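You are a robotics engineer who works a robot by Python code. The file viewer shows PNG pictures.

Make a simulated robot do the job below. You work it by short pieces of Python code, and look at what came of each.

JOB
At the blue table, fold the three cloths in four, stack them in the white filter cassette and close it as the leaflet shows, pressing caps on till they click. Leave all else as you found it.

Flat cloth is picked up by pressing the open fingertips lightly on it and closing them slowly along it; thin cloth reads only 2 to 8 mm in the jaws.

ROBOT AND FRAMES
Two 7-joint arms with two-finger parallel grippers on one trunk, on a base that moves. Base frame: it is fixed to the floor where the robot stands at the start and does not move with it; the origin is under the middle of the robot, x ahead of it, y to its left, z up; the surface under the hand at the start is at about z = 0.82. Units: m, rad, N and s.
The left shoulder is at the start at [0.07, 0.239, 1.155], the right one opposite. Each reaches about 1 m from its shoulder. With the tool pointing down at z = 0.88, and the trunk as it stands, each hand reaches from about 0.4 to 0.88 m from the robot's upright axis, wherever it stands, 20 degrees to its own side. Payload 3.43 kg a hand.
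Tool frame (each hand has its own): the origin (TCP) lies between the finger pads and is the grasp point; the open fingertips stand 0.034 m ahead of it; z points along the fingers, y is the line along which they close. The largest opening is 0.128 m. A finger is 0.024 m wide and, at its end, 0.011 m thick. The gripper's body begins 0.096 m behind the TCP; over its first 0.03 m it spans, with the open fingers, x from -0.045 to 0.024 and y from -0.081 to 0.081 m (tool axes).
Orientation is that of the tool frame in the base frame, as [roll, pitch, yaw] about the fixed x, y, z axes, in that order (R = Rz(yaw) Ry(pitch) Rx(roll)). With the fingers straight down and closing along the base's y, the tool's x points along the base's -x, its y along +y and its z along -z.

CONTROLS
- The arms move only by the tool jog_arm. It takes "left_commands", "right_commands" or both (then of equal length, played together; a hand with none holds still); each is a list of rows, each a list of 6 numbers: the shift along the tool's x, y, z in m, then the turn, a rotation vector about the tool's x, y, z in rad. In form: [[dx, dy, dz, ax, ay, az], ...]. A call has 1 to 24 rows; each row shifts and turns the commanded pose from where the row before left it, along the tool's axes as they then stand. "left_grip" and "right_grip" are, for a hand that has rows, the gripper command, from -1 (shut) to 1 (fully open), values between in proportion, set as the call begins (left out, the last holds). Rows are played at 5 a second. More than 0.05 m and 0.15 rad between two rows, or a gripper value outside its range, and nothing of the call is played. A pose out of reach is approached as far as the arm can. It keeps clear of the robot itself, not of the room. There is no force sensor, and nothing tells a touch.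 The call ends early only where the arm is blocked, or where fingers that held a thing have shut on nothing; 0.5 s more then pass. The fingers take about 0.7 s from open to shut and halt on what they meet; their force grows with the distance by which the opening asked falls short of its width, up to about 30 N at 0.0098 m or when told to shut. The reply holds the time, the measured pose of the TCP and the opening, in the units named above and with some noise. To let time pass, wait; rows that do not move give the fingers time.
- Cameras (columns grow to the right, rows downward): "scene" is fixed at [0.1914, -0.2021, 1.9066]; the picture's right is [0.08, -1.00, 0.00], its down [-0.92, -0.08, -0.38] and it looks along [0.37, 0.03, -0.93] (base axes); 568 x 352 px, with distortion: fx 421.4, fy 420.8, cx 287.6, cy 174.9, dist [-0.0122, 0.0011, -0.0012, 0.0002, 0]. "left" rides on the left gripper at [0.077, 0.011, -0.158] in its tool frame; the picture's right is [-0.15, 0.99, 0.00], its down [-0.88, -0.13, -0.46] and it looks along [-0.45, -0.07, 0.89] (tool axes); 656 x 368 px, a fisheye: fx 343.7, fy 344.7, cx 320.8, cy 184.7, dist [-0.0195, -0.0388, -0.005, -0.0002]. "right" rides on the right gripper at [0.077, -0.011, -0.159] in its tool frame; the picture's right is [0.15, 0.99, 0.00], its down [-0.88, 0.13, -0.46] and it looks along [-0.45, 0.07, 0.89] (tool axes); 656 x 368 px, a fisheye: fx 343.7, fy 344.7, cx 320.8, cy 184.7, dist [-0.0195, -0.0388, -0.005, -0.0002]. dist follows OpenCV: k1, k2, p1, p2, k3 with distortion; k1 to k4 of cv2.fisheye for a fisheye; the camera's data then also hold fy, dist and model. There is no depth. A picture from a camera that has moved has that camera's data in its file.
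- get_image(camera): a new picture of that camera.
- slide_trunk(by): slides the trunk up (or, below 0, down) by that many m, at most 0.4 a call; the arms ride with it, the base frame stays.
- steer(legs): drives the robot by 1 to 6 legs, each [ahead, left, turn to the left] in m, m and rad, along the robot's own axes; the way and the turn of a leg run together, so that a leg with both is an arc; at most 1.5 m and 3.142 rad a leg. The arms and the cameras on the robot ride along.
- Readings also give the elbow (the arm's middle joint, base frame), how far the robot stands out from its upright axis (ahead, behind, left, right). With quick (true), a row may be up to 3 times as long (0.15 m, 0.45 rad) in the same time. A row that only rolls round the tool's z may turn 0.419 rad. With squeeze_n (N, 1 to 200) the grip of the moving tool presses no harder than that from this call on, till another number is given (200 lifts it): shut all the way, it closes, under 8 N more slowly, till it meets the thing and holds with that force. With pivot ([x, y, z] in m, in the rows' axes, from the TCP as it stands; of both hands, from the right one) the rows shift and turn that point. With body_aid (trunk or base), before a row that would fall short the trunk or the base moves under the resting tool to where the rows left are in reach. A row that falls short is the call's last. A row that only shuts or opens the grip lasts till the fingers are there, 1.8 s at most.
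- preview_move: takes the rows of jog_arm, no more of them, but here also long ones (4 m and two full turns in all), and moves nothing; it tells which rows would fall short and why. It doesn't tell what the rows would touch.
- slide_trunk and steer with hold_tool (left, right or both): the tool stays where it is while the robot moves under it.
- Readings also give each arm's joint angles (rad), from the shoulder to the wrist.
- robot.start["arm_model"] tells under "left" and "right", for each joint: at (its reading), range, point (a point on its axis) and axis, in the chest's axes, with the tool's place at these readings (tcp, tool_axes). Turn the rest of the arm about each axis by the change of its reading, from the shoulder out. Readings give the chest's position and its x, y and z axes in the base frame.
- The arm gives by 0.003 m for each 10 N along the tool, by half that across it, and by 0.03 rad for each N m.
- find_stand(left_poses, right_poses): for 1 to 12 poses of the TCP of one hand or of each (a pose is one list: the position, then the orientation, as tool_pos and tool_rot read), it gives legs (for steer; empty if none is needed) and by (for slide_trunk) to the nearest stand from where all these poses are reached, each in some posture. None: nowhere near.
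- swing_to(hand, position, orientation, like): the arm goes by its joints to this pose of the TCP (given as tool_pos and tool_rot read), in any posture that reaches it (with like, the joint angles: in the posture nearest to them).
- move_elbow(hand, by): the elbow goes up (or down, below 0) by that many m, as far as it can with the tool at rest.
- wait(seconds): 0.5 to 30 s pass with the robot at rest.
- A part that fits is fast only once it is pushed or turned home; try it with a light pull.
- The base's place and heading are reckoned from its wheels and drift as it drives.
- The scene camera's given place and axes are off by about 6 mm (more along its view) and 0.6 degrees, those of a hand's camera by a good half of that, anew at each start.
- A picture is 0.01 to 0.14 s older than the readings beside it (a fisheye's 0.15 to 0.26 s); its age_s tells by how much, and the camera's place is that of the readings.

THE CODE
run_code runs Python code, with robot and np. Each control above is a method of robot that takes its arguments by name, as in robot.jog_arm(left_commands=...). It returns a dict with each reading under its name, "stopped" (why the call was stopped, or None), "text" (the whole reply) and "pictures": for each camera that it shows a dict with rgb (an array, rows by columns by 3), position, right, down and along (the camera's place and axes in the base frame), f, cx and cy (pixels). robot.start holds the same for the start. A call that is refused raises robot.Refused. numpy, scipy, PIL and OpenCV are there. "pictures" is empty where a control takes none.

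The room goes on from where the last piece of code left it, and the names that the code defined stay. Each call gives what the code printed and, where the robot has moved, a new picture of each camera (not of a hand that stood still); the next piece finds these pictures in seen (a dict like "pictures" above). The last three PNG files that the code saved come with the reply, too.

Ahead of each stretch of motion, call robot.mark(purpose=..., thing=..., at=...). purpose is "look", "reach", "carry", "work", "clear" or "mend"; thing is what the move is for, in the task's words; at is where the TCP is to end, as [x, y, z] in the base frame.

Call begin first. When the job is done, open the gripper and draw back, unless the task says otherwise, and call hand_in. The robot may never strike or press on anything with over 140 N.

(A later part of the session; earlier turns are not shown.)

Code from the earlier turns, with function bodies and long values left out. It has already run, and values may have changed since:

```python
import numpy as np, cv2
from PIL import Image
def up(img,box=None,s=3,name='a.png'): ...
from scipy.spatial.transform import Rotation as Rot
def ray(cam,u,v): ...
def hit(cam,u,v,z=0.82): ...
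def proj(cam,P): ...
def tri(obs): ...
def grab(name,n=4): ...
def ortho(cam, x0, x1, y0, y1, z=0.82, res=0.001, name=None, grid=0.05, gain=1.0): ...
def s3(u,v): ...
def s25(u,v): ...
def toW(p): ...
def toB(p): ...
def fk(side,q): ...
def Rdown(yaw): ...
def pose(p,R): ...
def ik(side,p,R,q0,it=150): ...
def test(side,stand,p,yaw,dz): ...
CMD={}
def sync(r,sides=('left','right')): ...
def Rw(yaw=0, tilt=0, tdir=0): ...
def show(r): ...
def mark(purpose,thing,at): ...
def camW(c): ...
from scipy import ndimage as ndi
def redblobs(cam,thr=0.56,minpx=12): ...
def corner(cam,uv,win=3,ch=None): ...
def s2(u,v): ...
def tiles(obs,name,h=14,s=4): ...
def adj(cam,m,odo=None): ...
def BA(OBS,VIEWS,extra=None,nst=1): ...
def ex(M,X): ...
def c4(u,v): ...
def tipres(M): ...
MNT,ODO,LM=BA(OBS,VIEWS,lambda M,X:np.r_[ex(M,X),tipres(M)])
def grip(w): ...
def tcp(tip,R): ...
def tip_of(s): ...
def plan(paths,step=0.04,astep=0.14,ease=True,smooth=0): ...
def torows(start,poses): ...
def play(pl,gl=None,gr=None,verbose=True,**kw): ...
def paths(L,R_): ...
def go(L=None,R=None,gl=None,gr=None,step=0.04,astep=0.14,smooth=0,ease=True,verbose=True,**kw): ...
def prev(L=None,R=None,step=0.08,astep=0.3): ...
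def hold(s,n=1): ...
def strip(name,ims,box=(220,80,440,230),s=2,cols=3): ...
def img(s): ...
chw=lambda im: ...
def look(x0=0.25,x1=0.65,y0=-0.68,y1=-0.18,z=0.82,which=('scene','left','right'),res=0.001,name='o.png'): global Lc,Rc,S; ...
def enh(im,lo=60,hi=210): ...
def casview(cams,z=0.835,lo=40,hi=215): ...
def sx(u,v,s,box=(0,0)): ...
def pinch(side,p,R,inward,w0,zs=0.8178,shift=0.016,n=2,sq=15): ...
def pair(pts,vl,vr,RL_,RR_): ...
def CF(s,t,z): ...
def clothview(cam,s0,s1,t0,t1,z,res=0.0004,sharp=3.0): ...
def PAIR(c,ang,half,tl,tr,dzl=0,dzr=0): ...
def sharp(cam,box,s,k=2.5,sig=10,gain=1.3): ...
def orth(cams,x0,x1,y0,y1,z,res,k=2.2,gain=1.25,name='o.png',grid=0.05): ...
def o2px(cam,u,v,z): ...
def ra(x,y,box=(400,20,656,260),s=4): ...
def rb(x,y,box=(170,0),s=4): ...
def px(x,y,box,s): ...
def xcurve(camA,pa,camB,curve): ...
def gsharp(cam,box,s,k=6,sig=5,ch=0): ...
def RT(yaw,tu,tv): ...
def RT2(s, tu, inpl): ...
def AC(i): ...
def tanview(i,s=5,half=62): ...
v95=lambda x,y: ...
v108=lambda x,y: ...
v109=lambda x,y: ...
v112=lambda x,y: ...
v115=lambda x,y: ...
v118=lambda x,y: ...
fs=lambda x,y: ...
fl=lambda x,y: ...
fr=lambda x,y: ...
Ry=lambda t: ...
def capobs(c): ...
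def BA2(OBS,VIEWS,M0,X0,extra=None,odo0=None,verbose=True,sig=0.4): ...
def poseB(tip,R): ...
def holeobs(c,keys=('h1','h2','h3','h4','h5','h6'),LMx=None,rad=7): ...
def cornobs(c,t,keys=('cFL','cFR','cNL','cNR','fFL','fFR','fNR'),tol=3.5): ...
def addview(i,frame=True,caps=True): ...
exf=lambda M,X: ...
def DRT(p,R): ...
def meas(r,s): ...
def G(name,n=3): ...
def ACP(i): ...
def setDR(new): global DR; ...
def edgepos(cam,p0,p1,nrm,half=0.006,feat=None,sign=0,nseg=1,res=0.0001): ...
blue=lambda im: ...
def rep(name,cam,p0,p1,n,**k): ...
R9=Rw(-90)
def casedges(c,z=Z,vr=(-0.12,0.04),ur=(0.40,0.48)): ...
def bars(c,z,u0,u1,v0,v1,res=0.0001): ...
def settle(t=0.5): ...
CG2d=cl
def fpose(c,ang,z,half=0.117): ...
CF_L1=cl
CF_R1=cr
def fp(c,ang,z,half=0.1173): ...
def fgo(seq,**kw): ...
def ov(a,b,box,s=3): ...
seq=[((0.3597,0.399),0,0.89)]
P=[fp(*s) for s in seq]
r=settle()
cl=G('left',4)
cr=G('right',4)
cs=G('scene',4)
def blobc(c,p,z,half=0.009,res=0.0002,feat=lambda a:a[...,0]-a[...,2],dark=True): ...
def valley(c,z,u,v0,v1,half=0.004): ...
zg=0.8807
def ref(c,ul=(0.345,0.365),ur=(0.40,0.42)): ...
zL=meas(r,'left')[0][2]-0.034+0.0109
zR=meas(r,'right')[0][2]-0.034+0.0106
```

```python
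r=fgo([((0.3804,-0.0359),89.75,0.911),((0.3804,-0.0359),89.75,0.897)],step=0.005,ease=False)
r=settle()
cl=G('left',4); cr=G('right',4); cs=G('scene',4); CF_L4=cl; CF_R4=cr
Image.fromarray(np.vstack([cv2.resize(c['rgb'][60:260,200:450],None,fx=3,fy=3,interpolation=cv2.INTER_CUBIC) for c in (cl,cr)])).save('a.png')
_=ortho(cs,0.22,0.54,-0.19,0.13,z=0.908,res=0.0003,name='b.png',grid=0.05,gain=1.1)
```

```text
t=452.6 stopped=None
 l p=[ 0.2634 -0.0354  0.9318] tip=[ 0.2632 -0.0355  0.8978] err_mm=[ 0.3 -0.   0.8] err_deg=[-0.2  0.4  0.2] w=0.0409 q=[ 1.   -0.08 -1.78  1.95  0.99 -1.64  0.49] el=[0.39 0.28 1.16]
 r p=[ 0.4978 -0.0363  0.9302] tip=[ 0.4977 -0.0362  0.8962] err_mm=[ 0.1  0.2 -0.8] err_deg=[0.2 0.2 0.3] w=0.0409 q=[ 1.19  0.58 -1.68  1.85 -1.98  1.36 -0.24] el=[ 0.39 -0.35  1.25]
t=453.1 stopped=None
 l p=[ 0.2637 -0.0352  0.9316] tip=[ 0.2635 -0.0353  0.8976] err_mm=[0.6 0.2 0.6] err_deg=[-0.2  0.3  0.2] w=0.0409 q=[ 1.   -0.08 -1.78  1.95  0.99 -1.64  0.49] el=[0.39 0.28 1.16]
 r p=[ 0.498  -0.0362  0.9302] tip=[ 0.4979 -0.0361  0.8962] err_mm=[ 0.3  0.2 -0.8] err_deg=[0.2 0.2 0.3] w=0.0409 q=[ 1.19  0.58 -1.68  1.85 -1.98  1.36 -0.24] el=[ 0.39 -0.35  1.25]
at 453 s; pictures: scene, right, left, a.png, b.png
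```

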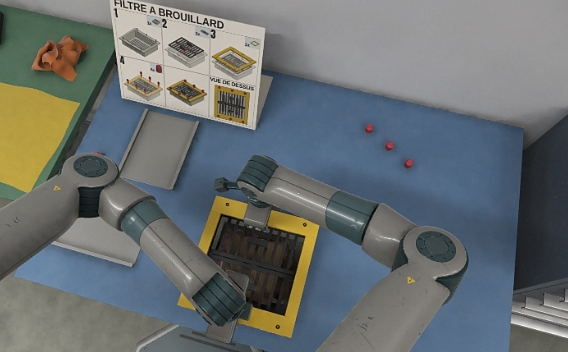

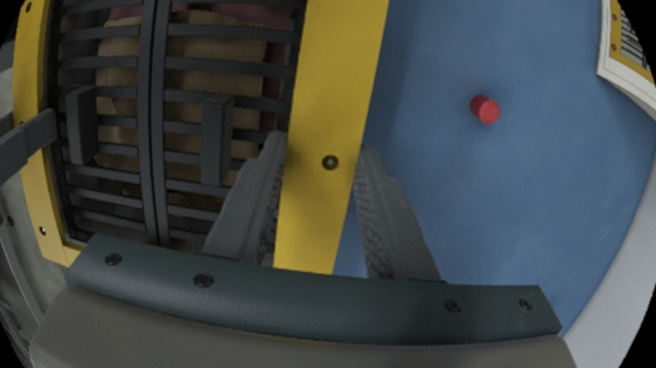

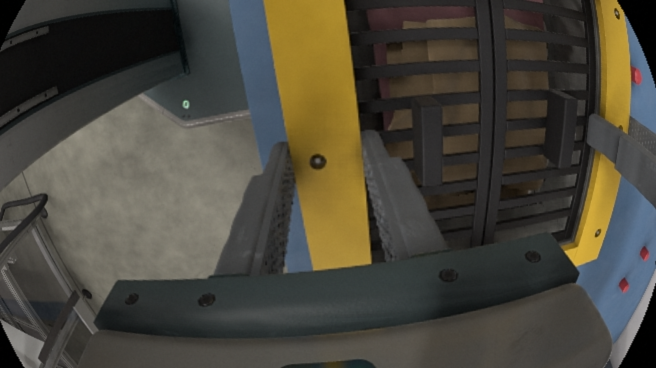

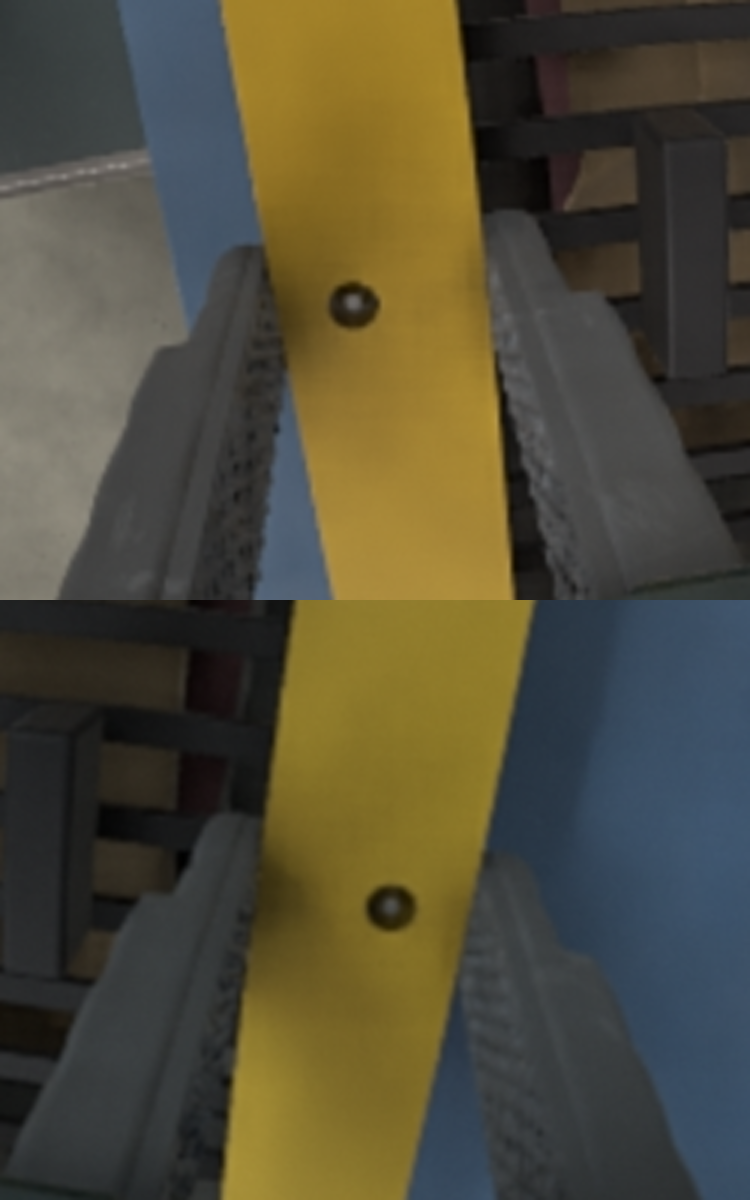

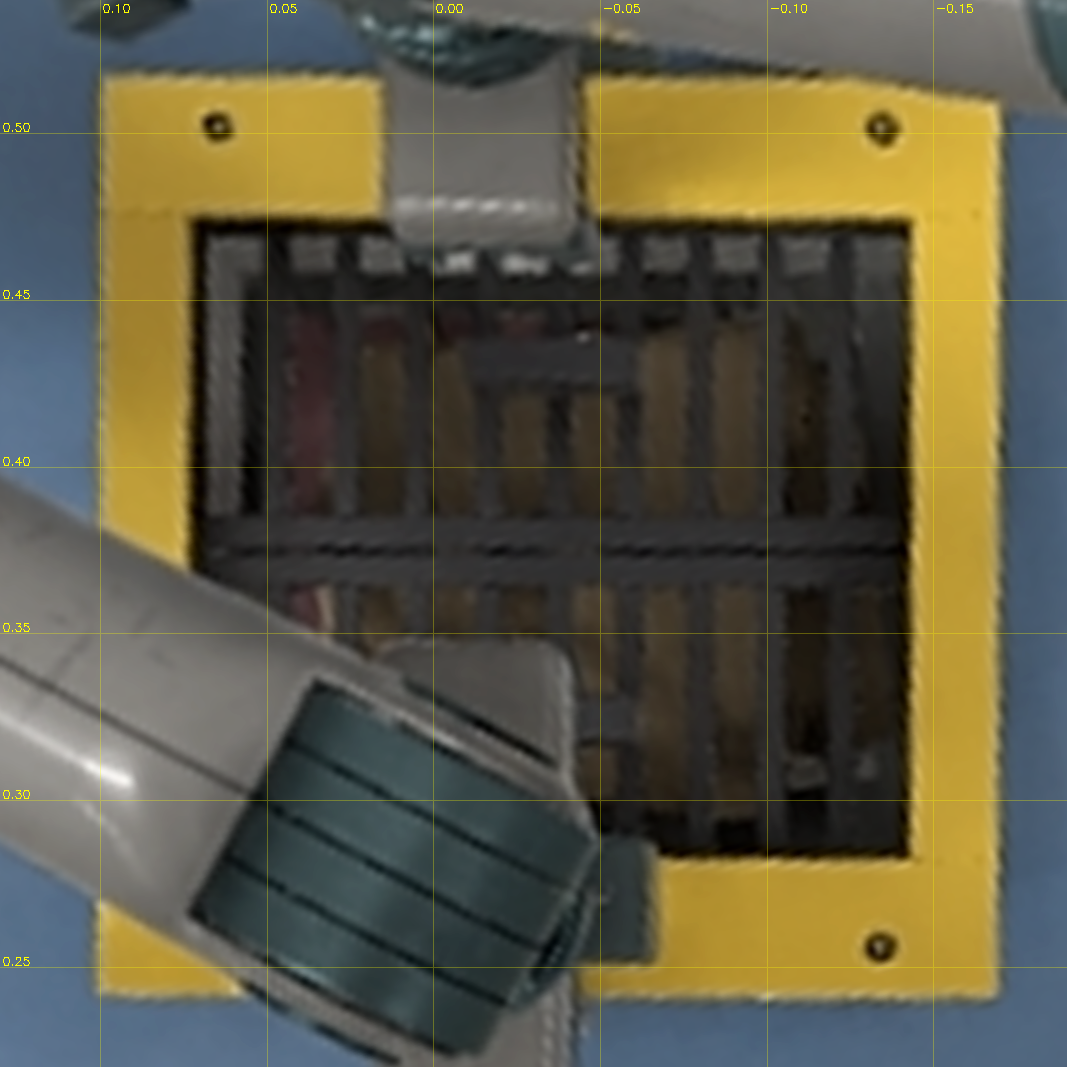

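```python
r=fgo([((0.3803,-0.0359),89.75,0.8832)],step=0.005,ease=False)
cl=G('left',3); cr=G('right',3)
Image.fromarray(np.vstack([cv2.resize(c['rgb'][60:260,200:450],None,fx=3,fy=3,interpolation=cv2.INTER_CUBIC) for c in (cl,cr)])).save('a.png')
```

```text
t=454.1 stopped=None
 l p=[ 0.2637 -0.0354  0.9203] tip=[ 0.2635 -0.0355  0.8863] err_mm=[0.7 0.  3.1] err_deg=[-0.2  0.3  0.3] w=0.0409 q=[ 0.99 -0.07 -1.79  1.93  0.97 -1.62  0.48] el=[0.39 0.28 1.16]
 r p=[ 0.4981 -0.0361  0.9188] tip=[ 0.498  -0.036   0.8848] err_mm=[0.5 0.3 1.6] err_deg=[0.2 0.2 0.3] w=0.0409 q=[ 1.17  0.57 -1.69  1.83 -1.99  1.34 -0.25] el=[ 0.38 -0.34  1.25]
at 454 s; pictures: scene, right, left, a.png
```

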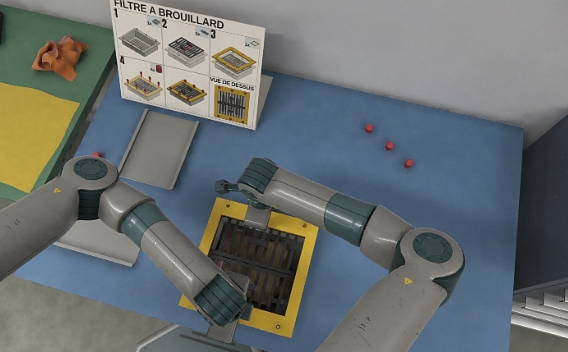

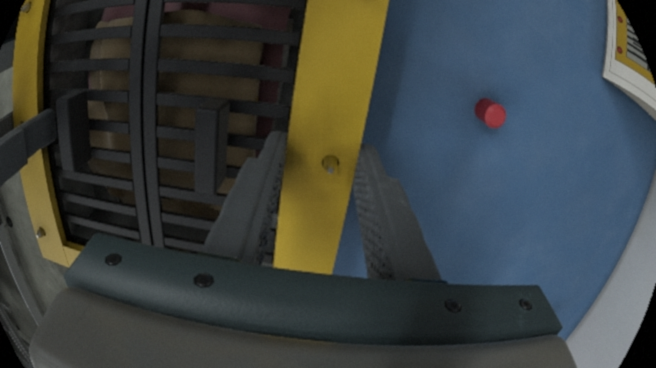

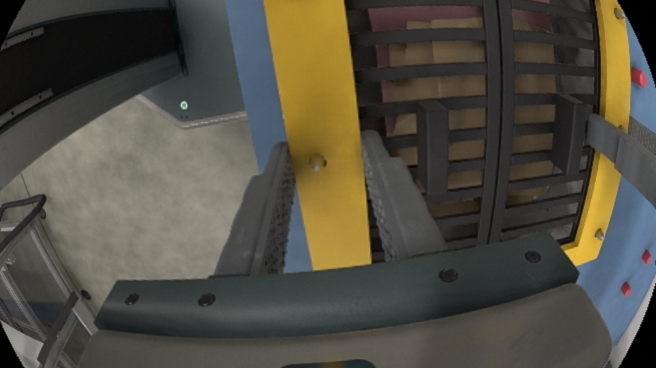

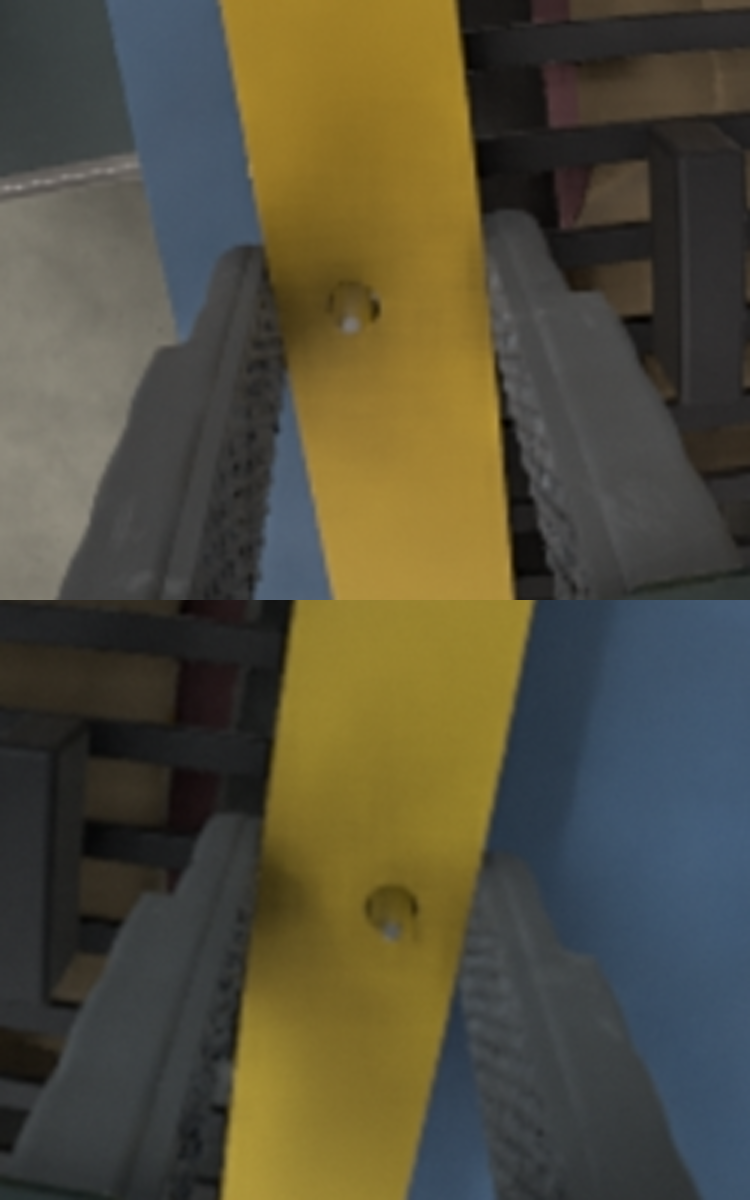

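```python
mark('clear','yellow frame',tcp([0.263,-0.035,0.95],R9))
r=fgo([((0.3803,-0.0359),89.75,0.8855)],gl=0.052,gr=0.052,step=0.01,ease=False,verbose=False)
print(r['left_width'],r['right_width'])
RC1=Rw(-7,22,-7)
pl0,pr0=tip_of('left'),tip_of('right')
PL=[([pl0[0],pl0[1],0.935],CMD['left'][1]),([0.30,0.06,0.975],R9),([0.52,0.42,1.015],R9),([0.564,0.482,1.015],R9)]
PR=[([pr0[0],pr0[1],0.935],CMD['right'][1]),([0.55,-0.07,0.975],Rw(-75,4,-7)),([0.79,-0.22,1.01],Rw(-20,19,-7)),([0.828,-0.240,1.005],RC1)]
rr=prev(L=PL,R=PR)
if 'every row' in rr['text']:
    mark('reach','red cap',tcp([0.8501,-0.2425,0.830],RC1))
    r=go(L=PL,R=PR,gl=0.045,gr=0.045,step=[0.03,0.045,0.048,0.04],smooth=1) if False else None
cs=G('scene',3); _=ortho(cs,0.22,0.54,-0.19,0.13,z=0.8916,res=0.0003,name='b.png',grid=0.05,gain=1.1)
```

```text
0.0518 0.0518
every row is in reach
at 455 s; pictures: scene, right, left, b.png
```

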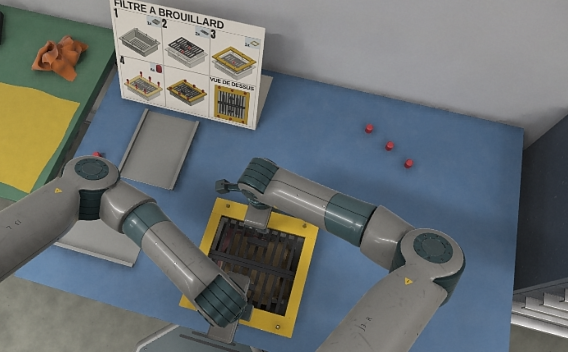

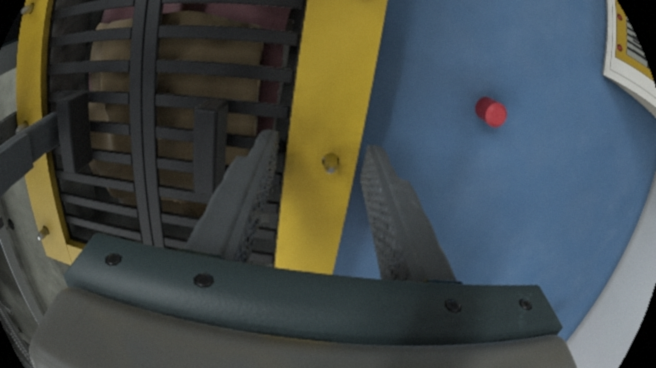

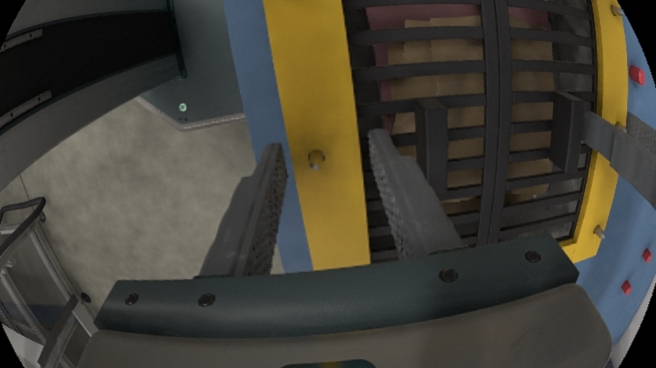

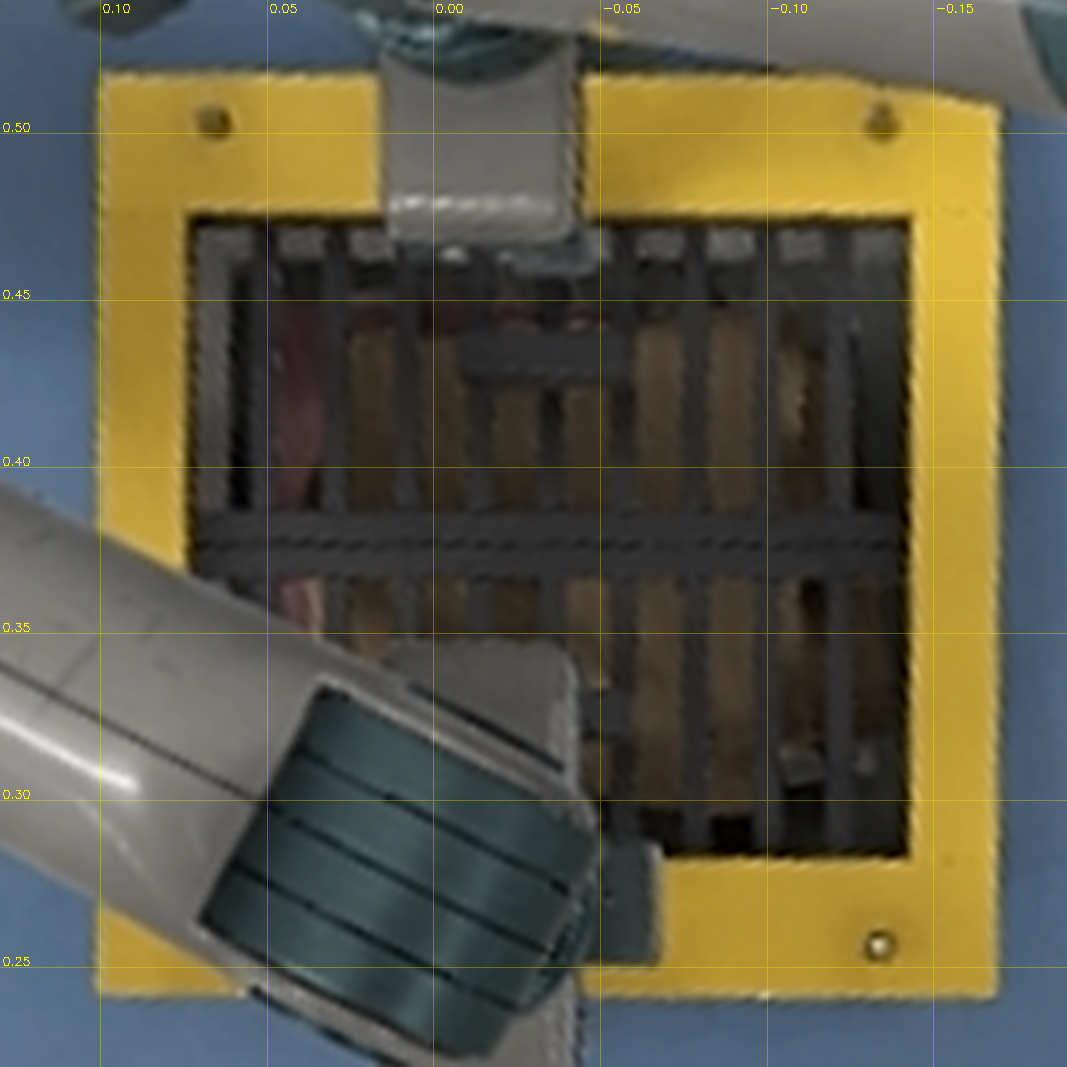

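```python
mark('reach','red cap',tcp([0.8501,-0.2425,0.830],RC1))
r=go(L=PL,R=PR,step=[0.03,0.045,0.048,0.04],smooth=1)
off={s:CMD[s][0]-meas(r,s)[0] for s in ('left','right')}
r=robot.slide_trunk(by=-0.12); sync(r); show(r)
r=settle()
cl=G('left',4); cr=G('right',4); cs=G('scene',4); CC_L=cl; CC_R=cr; CS_F=cs
Image.fromarray(np.vstack([cv2.resize(c['rgb'],None,fx=1.6,fy=1.6,interpolation=cv2.INTER_CUBIC) for c in (cl,cr)])).save('a.png')
_=ortho(cs,0.22,0.54,-0.19,0.13,z=0.8916,res=0.0003,name='b.png',grid=0.05,gain=1.1)
```

```text
t=459.7 stopped=None
 l p=[0.5648 0.4814 1.0486] tip=[0.5648 0.4814 1.0146] err_mm=[ 0.8 -0.6 -0.4] err_deg=[-0.   0.   0.2] w=0.0518 q=[ 1.34  1.   -1.53  1.74  1.42 -1.44 -0.82] el=[0.29 0.68 1.34]
 r p=[ 0.816  -0.2381  1.0363] tip=[ 0.8287 -0.2397  1.0048] err_mm=[ 0.6  0.3 -0.2] err_deg=[-0.1 -0.1  0.1] w=0.0518 q=[ 1.42  0.57 -1.69  1.02 -1.82  1.02 -2.47] el=[ 0.41 -0.34  1.34]
t=461.9 stopped=None
 l p=[0.5649 0.4817 0.9292] tip=[0.5649 0.4817 0.8952] err_mm=[0. 0. 0.] err_deg=[0. 0. 0.] w=0.0518 q=[ 1.35  1.   -1.54  1.74  1.42 -1.43 -0.82] el=[0.29 0.68 1.22]
 r p=[ 0.8152 -0.2385  0.9173] tip=[ 0.8279 -0.24    0.8858] err_mm=[0. 0. 0.] err_deg=[0. 0. 0.] w=0.0518 q=[ 1.44  0.57 -1.71  1.03 -1.81  1.01 -2.46] el=[ 0.41 -0.34  1.22]
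t=462.4 stopped=None
 l p=[0.5652 0.4816 0.9285] tip=[0.5652 0.4815 0.8945] err_mm=[ 0.3 -0.1 -0.7] err_deg=[0. 0. 0.] w=0.0518 q=[ 1.34  1.   -1.54  1.74  1.42 -1.43 -0.82] el=[0.29 0.68 1.22]
 r p=[ 0.8155 -0.2382  0.9166] tip=[ 0.8282 -0.2398  0.8851] err_mm=[ 0.3  0.2 -0.7] err_deg=[0. 0. 0.] w=0.0518 q=[ 1.44  0.57 -1.71  1.02 -1.81  1.01 -2.46] el=[ 0.41 -0.34  1.22]
at 462 s; pictures: scene, right, left, a.png, b.png
```

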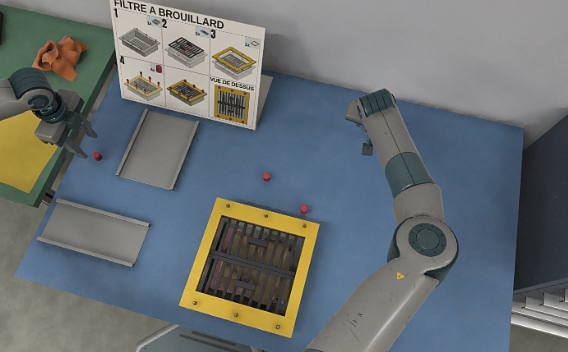

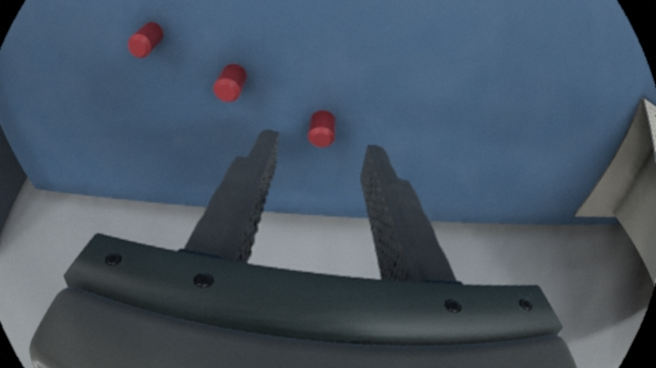

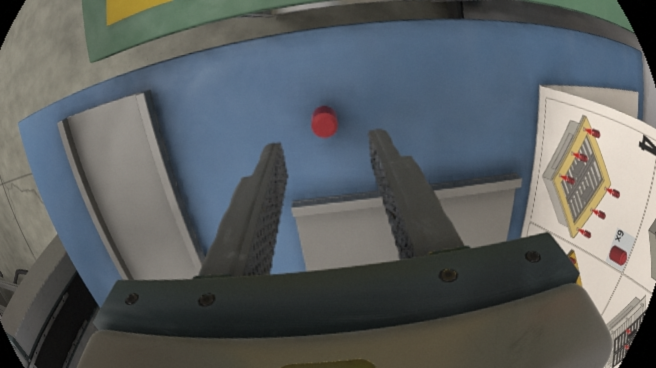

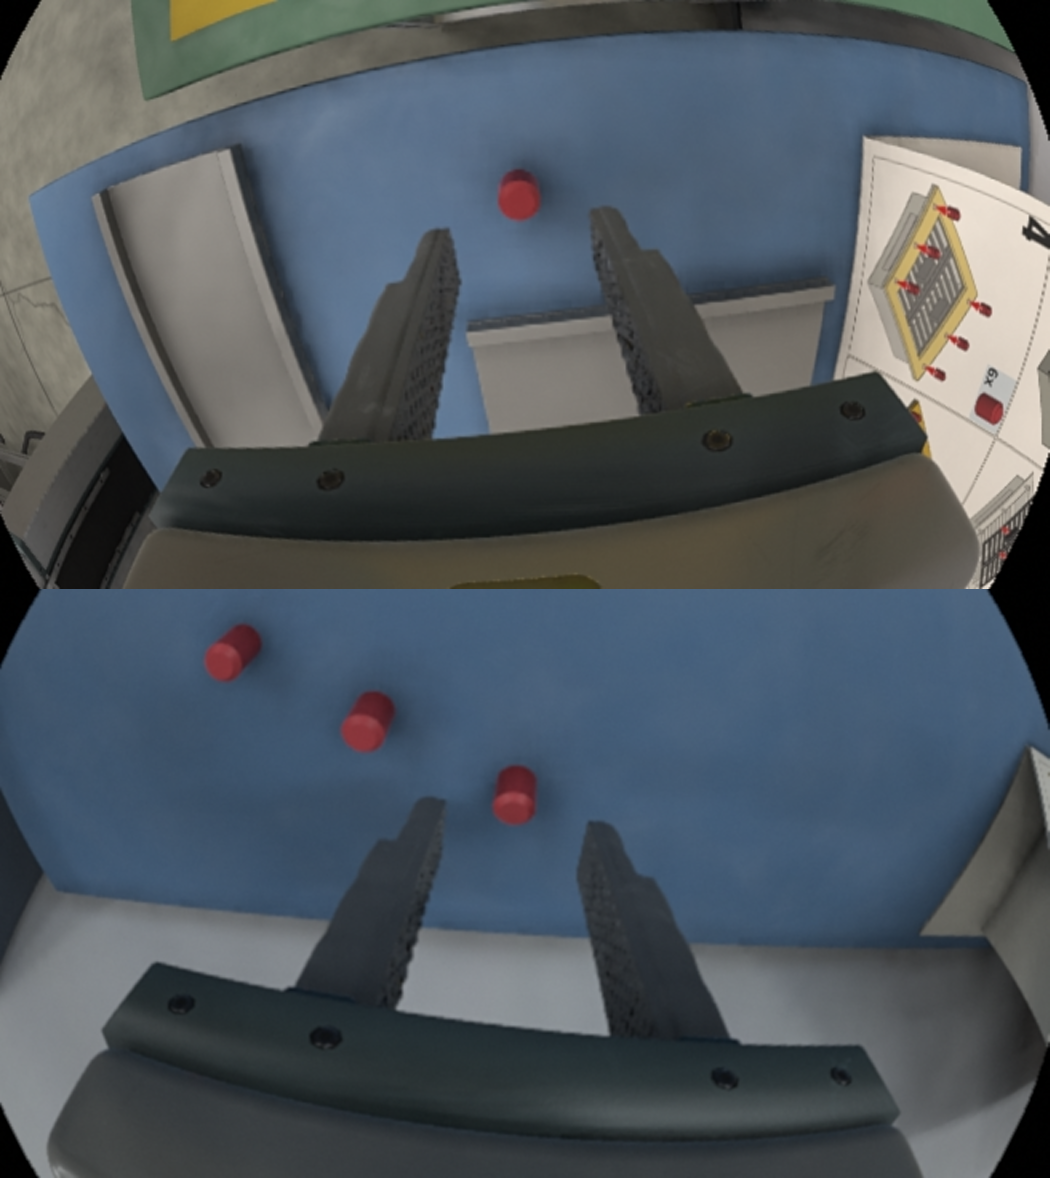

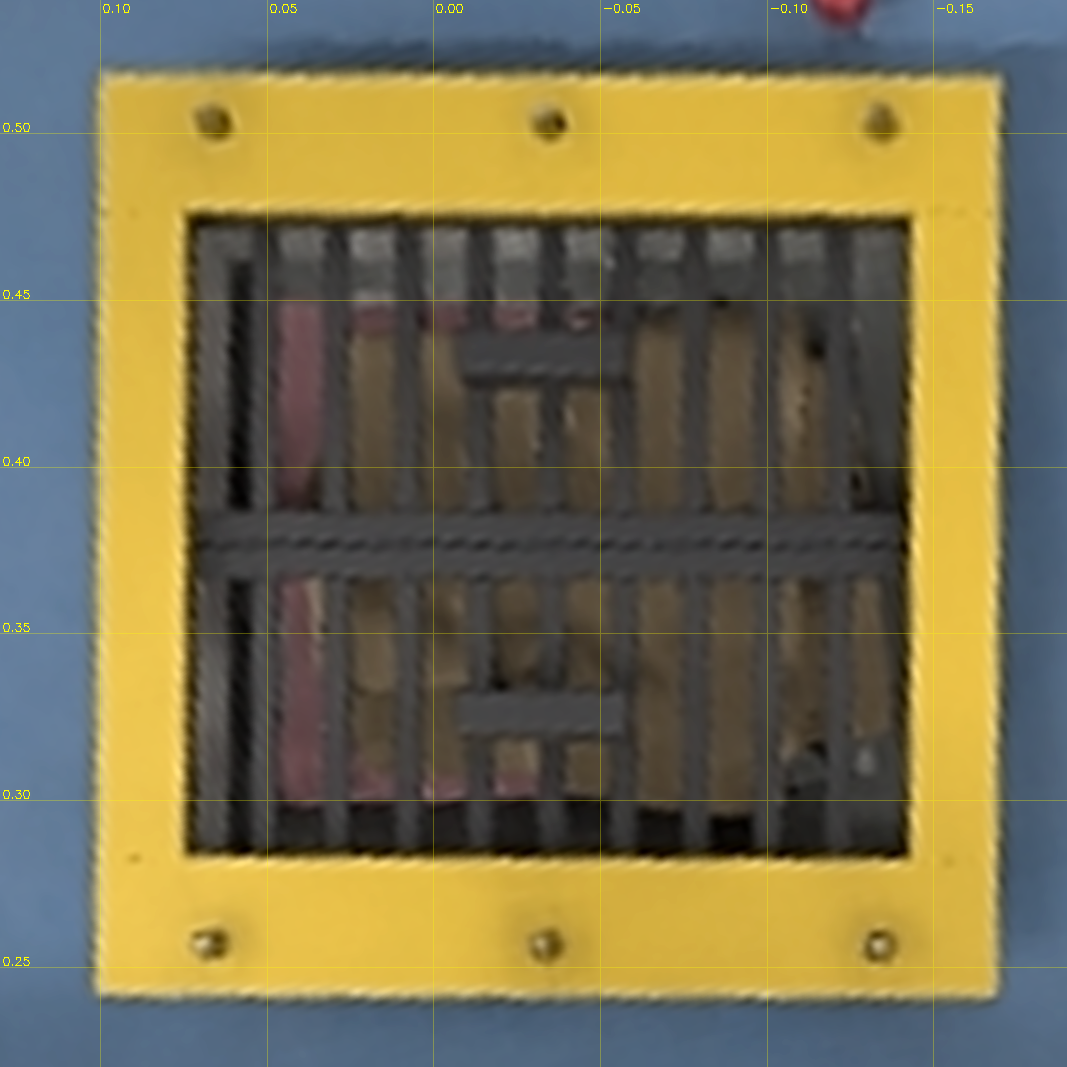

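```python
from scipy.optimize import least_squares
def capring(P,Rr=0.009,H=0.024,ch=0.0015,tilt=(0,0)):
    th=np.linspace(0,2*np.pi,48,endpoint=False)
    L=np.concatenate([np.c_[rr*np.cos(th),rr*np.sin(th),np.full(48,zz)] for rr,zz in ((Rr,0),(Rr,H-ch),(Rr-ch,H))])
    return np.asarray(P)+Rot.from_rotvec([tilt[0],tilt[1],0]).apply(L)
def capcontour(c,P,rad=30,S=4,thr=0.5):
    q=proj(c,np.asarray(P)+[0,0,0.012]); x0,y0=int(q[0])-rad,int(q[1])-rad; x0=max(x0,0); y0=max(y0,0)
    im=cv2.resize(c['rgb'][y0:y0+2*rad,x0:x0+2*rad].astype(np.float32),None,fx=S,fy=S,interpolation=cv2.INTER_CUBIC)+2
    F=(im[...,0]-im[...,1])/(im[...,0]+im[...,1])
    cy,cx=int((q[1]-y0)*S),int((q[0]-x0)*S); hi=np.percentile(F,97)
    return im,F,(x0,y0),(cx,cy),hi
def fitcap(c,P,free='uv',Rr=0.009,H=0.024,rad=30,name=None,thr=None):
    S=4; im,F,(x0,y0),(cx,cy),hi=capcontour(c,P,rad,S)
    lab,n=ndi.label(F>0.6*hi); sz=ndi.sum(np.ones_like(F),lab,range(1,n+1)); cm=np.array(ndi.center_of_mass(np.ones_like(F),lab,range(1,n+1)))
    k=np.argmin(np.hypot(cm[:,0]-cy,cm[:,1]-cx)+1e3*(sz<300))+1; core=lab==k
    ringm=ndi.binary_dilation(core,iterations=14)&~ndi.binary_dilation(core,iterations=9)
    bg=ndi.gaussian_filter(F*ringm,10)/np.maximum(ndi.gaussian_filter(ringm*1.,10),1e-6); fg=np.median(F[core])
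    m=(F>(bg+fg)/2)&ndi.binary_dilation(core,iterations=8); m=ndi.binary_fill_holes(m|core)
    cnt=max(cv2.findContours(m.astype(np.uint8),cv2.RETR_EXTERNAL,cv2.CHAIN_APPROX_NONE)[0],key=len)[::3,0].astype(float)
    pts=(cnt+.5)/S-.5+[x0,y0]
    names=['u','v','z','R','H','a','b']; x=dict(zip(names,[P[0],P[1],P[2],Rr,H,0,0])); fr=[n for n in names if n in free]
    def hull(y):
        d=dict(x); d.update(zip(fr,y)); return cv2.convexHull(proj(c,capring([d['u'],d['v'],d['z']],d['R'],d['H'],tilt=(d['a'],d['b']))).astype(np.float32))
    def f(y):
        h=hull(y); return np.array([cv2.pointPolygonTest(h,(float(a),float(b)),True) for a,b in pts])
    o=least_squares(f,[x[n] for n in fr],loss='soft_l1',f_scale=0.4,diff_step=None,x_scale=0.001,jac=lambda y:np.stack([(f(y+e)-f(y-e))/2e-4 for e in np.eye(len(y))*1e-4],1))
    x.update(zip(fr,o.x)); vis=np.clip(im*1.5,0,255).astype(np.uint8).copy(); vis=cv2.resize(vis,None,fx=2,fy=2,interpolation=cv2.INTER_CUBIC)
    cv2.polylines(vis,[((hull(o.x)[:,0]-[x0,y0]+.5)*S*2).round().astype(np.int32)],True,(0,255,0),1)
    x['rms']=float(np.sqrt(np.mean(o.fun**2))); return {k:round(float(v),4) for k,v in x.items()},vis
V=[]
for c,k in ((cr,'c1'),(cr,'c2'),(cr,'c3'),(cl,'c6')):
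    x,vis=fitcap(c,[LM[k][0],LM[k][1],0.818],'uvRH'); print(k,x); V.append(vis)
    x,vis=fitcap(c,[LM[k][0],LM[k][1],0.818],'uv'); print(k,x)
Image.fromarray(np.vstack([np.hstack(V[:2]),np.hstack(V[2:])])).save('a.png')
```

```text
c1 {'u': 0.8535, 'v': -0.2418, 'z': 0.818, 'R': 0.0096, 'H': 0.0223, 'a': 0.0, 'b': 0.0, 'rms': 0.2695}
c1 {'u': 0.8527, 'v': -0.2417, 'z': 0.818, 'R': 0.009, 'H': 0.024, 'a': 0.0, 'b': 0.0, 'rms': 0.6233}
c2 {'u': 0.8134, 'v': -0.309, 'z': 0.818, 'R': 0.0096, 'H': 0.0226, 'a': 0.0, 'b': 0.0, 'rms': 0.2504}
c2 {'u': 0.8128, 'v': -0.3086, 'z': 0.818, 'R': 0.009, 'H': 0.024, 'a': 0.0, 'b': 0.0, 'rms': 0.6008}
c3 {'u': 0.7725, 'v': -0.3704, 'z': 0.818, 'R': 0.0094, 'H': 0.0232, 'a': 0.0, 'b': 0.0, 'rms': 0.2227}
c3 {'u': 0.7723, 'v': -0.3701, 'z': 0.818, 'R': 0.009, 'H': 0.024, 'a': 0.0, 'b': 0.0, 'rms': 0.4123}
c6 {'u': 0.5642, 'v': 0.4811, 'z': 0.818, 'R': 0.0098, 'H': 0.0197, 'a': 0.0, 'b': 0.0, 'rms': 0.3779}
c6 {'u': 0.5641, 'v': 0.4819, 'z': 0.818, 'R': 0.009, 'H': 0.024, 'a': 0.0, 'b': 0.0, 'rms': 0.681}
at 462 s; pictures: a.png
```

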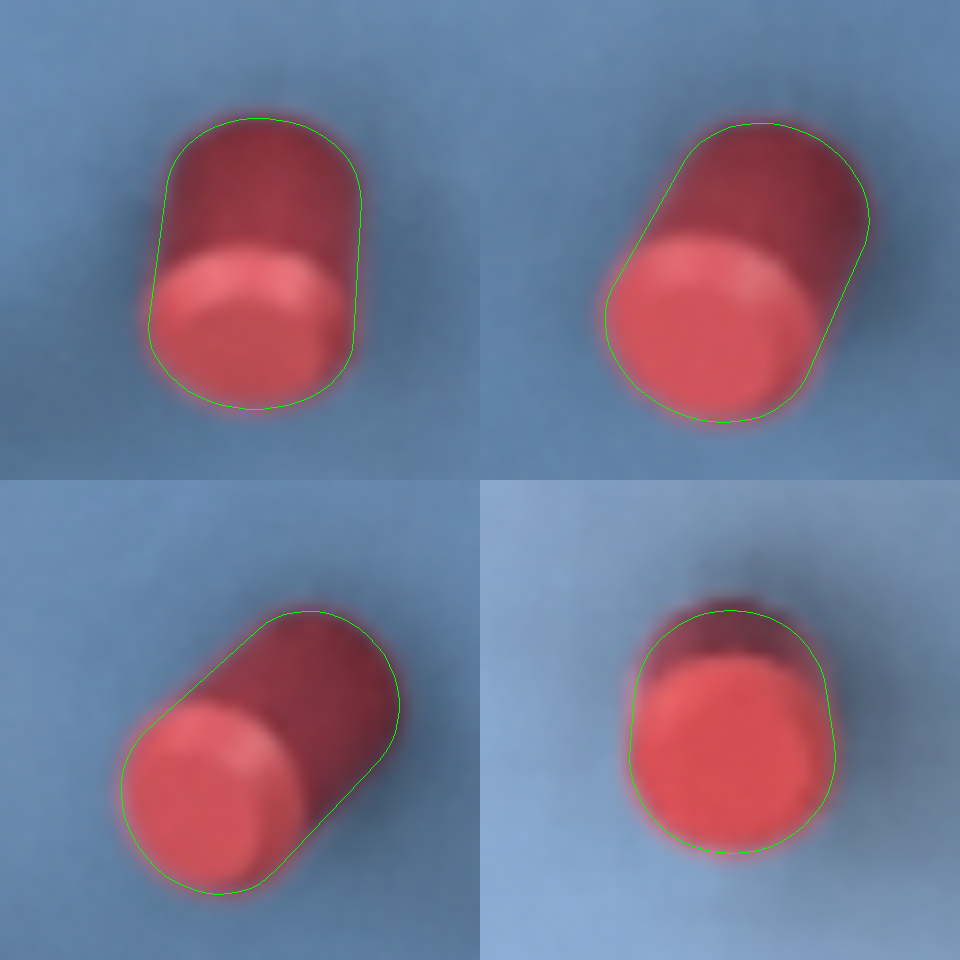

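```python
r=go(R=[([0.8545,-0.2422,0.8298],RC1)],step=0.02,gr=0.04)
r=play({'right':hold('right',1)},gr=0.0,squeeze_n=200)
r=settle()
cr=G('right',4); C1_0=cr; P1_0=meas(r,'right')
Image.fromarray(cv2.resize(cr['rgb'][60:260,200:450],None,fx=4,fy=4,interpolation=cv2.INTER_CUBIC)).save('a.png')
x,vis=fitcap(cr,[0.852,-0.242,0.818],'uv',Rr=0.0095,H=0.023,rad=42); print(x); Image.fromarray(vis).save('b.png')
x2,vis=fitcap(cr,[0.812,-0.309,0.818],'uv',Rr=0.0095,H=0.023,rad=42); print(x2)
x3,vis=fitcap(cr,[0.772,-0.370,0.818],'uv',Rr=0.0095,H=0.023,rad=30); print(x3)
```

```text
t=463.8 stopped=None
 l p=[0.5652 0.4818 0.9284] tip=[0.5652 0.4817 0.8944] err_mm=[ 0.3  0.1 -0.8] err_deg=[0. 0. 0.] w=0.0518 q=[ 1.34  1.   -1.54  1.74  1.42 -1.43 -0.82] el=[0.29 0.68 1.22]
 r p=[ 0.842  -0.2407  0.8604] tip=[ 0.8546 -0.2423  0.8289] err_mm=[ 0.2 -0.1 -0.9] err_deg=[-0.1  0.1  0.1] w=0.0399 q=[ 1.34  0.44 -1.68  0.72 -1.74  0.93 -2.64] el=[ 0.43 -0.29  1.18]
t=464.3 stopped=None
 l p=[0.5652 0.4819 0.9283] tip=[0.5651 0.4818 0.8943] err_mm=[ 0.3  0.2 -0.9] err_deg=[0. 0. 0.] w=0.0518 q=[ 1.34  1.   -1.54  1.74  1.42 -1.43 -0.82] el=[0.29 0.68 1.22]
 r p=[ 0.8421 -0.2408  0.86  ] tip=[ 0.8546 -0.2424  0.8285] err_mm=[ 0.2 -0.2 -1.3] err_deg=[-0.1  0.1  0.1] w=0.0185 q=[ 1.34  0.44 -1.68  0.72 -1.74  0.93 -2.65] el=[ 0.43 -0.29  1.18]
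t=464.8 stopped=None
 l p=[0.5652 0.4818 0.9283] tip=[0.5652 0.4817 0.8943] err_mm=[ 0.3  0.1 -0.9] err_deg=[0. 0. 0.] w=0.0518 q=[ 1.34  1.   -1.54  1.74  1.42 -1.43 -0.82] el=[0.29 0.68 1.22]
 r p=[ 0.8421 -0.2408  0.86  ] tip=[ 0.8546 -0.2424  0.8285] err_mm=[ 0.2 -0.2 -1.3] err_deg=[-0.1  0.1  0.1] w=0.0185 q=[ 1.34  0.44 -1.68  0.72 -1.74  0.93 -2.65] el=[ 0.43 -0.29  1.18]
{'u': 0.8527, 'v': -0.2419, 'z': 0.818, 'R': 0.0095, 'H': 0.023, 'a': 0.0, 'b': 0.0, 'rms': 0.9234}
{'u': 0.8131, 'v': -0.3091, 'z': 0.818, 'R': 0.0095, 'H': 0.023, 'a': 0.0, 'b': 0.0, 'rms': 0.3478}
{'u': 0.7725, 'v': -0.3708, 'z': 0.818, 'R': 0.0095, 'H': 0.023, 'a': 0.0, 'b': 0.0, 'rms': 0.2121}
at 465 s; pictures: scene, right, a.png, b.png
```

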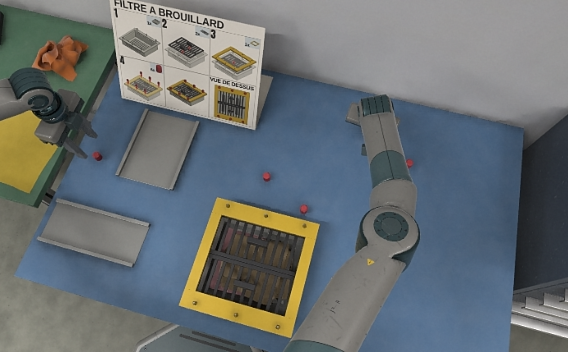

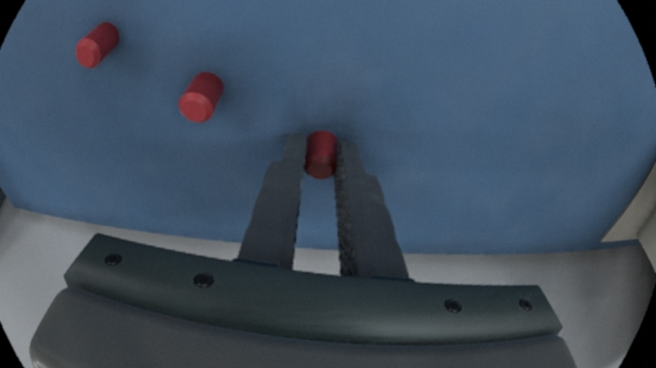

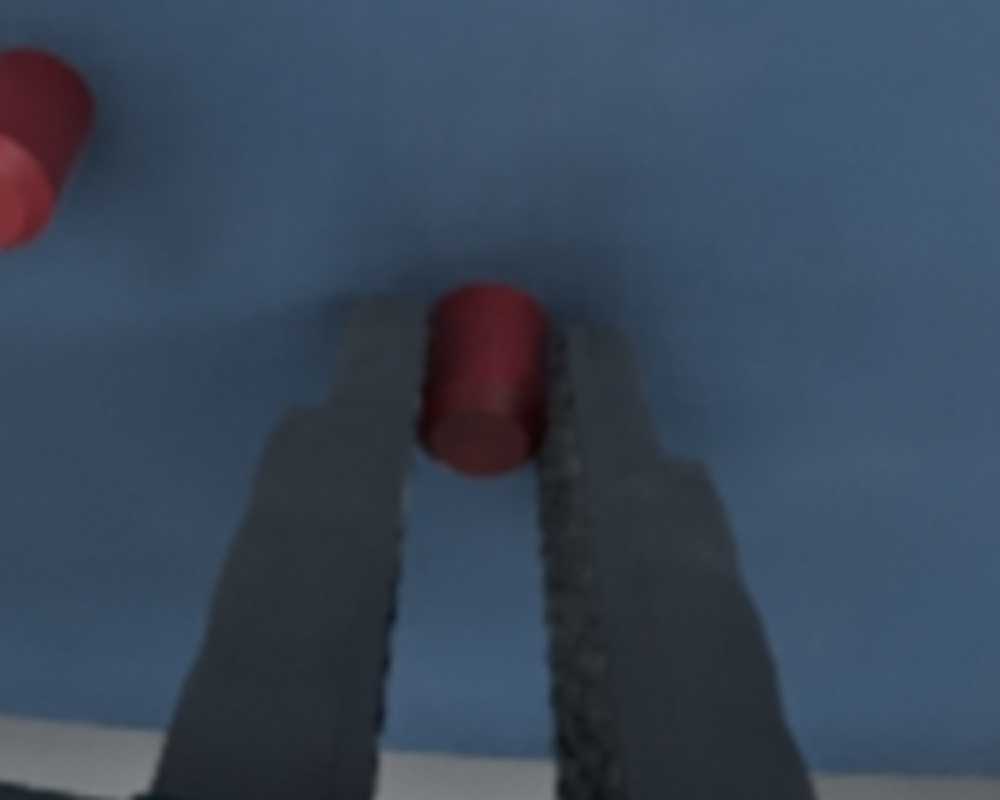

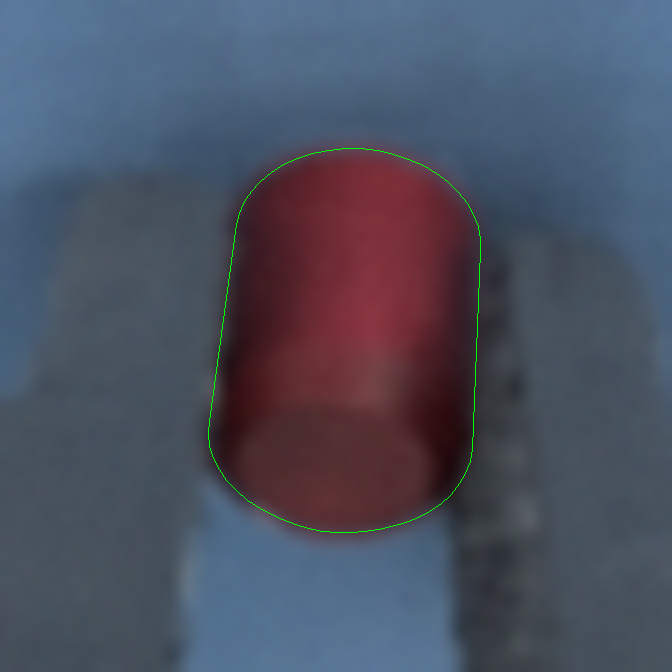

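```python
def inhand(pose,P): return pose[1].T@(np.asarray(P,float)-pose[0])
def tipfor(P,o,R): return np.asarray(P,float)-R@o+0.034*R[:,2]
OC=inhand(P1_0,[0.8527,-0.2419,0.818]); print(OC)
RP=Rw(10,22,10); PIN={'FL':(0.5020,0.0657),'FM':(0.5020,-0.0343),'FR':(0.5020,-0.1343),'NL':(0.2562,0.0657),'NM':(0.2562,-0.0343),'NR':(0.2562,-0.1343)}
t=tipfor([0.5035,0.0650,0.927],OC,RP); print(t)
mark('carry','red cap',tcp(t-[0,0,0.035],RP))
pp=[([0.85,-0.2415,0.865],RC1),([0.78,-0.18,0.94],Rw(-3,22,-3)),(t+[0.03,-0.028,0.022],Rw(9,22,9)),(t,RP)]
rr=prev(R=pp); assert 'every row' in rr['text']
r=go(R=pp,step=[0.025,0.045,0.045,0.03],smooth=1)
r=settle()
cr=G('right',4); cs=G('scene',4); C1_1=cr; P1_1=meas(r,'right')
Image.fromarray(cv2.resize(cr['rgb'][60:260,200:450],None,fx=4,fy=4,interpolation=cv2.INTER_CUBIC)).save('a.png')
Pc=P1_1[0]+P1_1[1]@OC; print(Pc)
_=ortho(cr,0.44,0.56,-0.06,0.12,z=0.8916,res=0.00015,name='b.png',grid=0.01,gain=1.3)
Image.fromarray(ov(C1_0,cr,(280,110,370,200),8)).save('c.png')
```

```text
[0.0057303  0.00027837 0.04296003]
[0.50547517 0.06506561 0.93745421]
every row is in reach
t=468.6 stopped=None
 l p=[0.5652 0.4821 0.9281] tip=[0.5652 0.482  0.8941] err_mm=[ 0.3  0.4 -1.1] err_deg=[0. 0. 0.] w=0.0518 q=[ 1.34  1.   -1.54  1.74  1.42 -1.43 -0.82] el=[0.29 0.68 1.22]
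 r p=[0.4932 0.0639 0.969 ] tip=[0.5057 0.066  0.9375] err_mm=[0.3 1.  0. ] err_deg=[-0.1  0.1 -0. ] w=0.0185 q=[ 1.51  0.42 -1.76  2.2  -2.13  1.46 -1.47] el=[ 0.44 -0.28  1.24]
t=469.1 stopped=None
 l p=[0.5651 0.4822 0.9282] tip=[0.5651 0.4821 0.8942] err_mm=[ 0.2  0.4 -1. ] err_deg=[0. 0. 0.] w=0.0518 q=[ 1.34  1.   -1.54  1.74  1.42 -1.43 -0.82] el=[0.29 0.68 1.22]
 r p=[0.4936 0.0633 0.9685] tip=[0.5061 0.0655 0.937 ] err_mm=[ 0.7  0.5 -0.5] err_deg=[-0.1  0.1 -0. ] w=0.0185 q=[ 1.51  0.42 -1.76  2.2  -2.14  1.46 -1.47] el=[ 0.44 -0.28  1.24]
[0.50409436 0.06538747 0.9265    ]
at 469 s; pictures: scene, right, a.png, b.png, c.png
```

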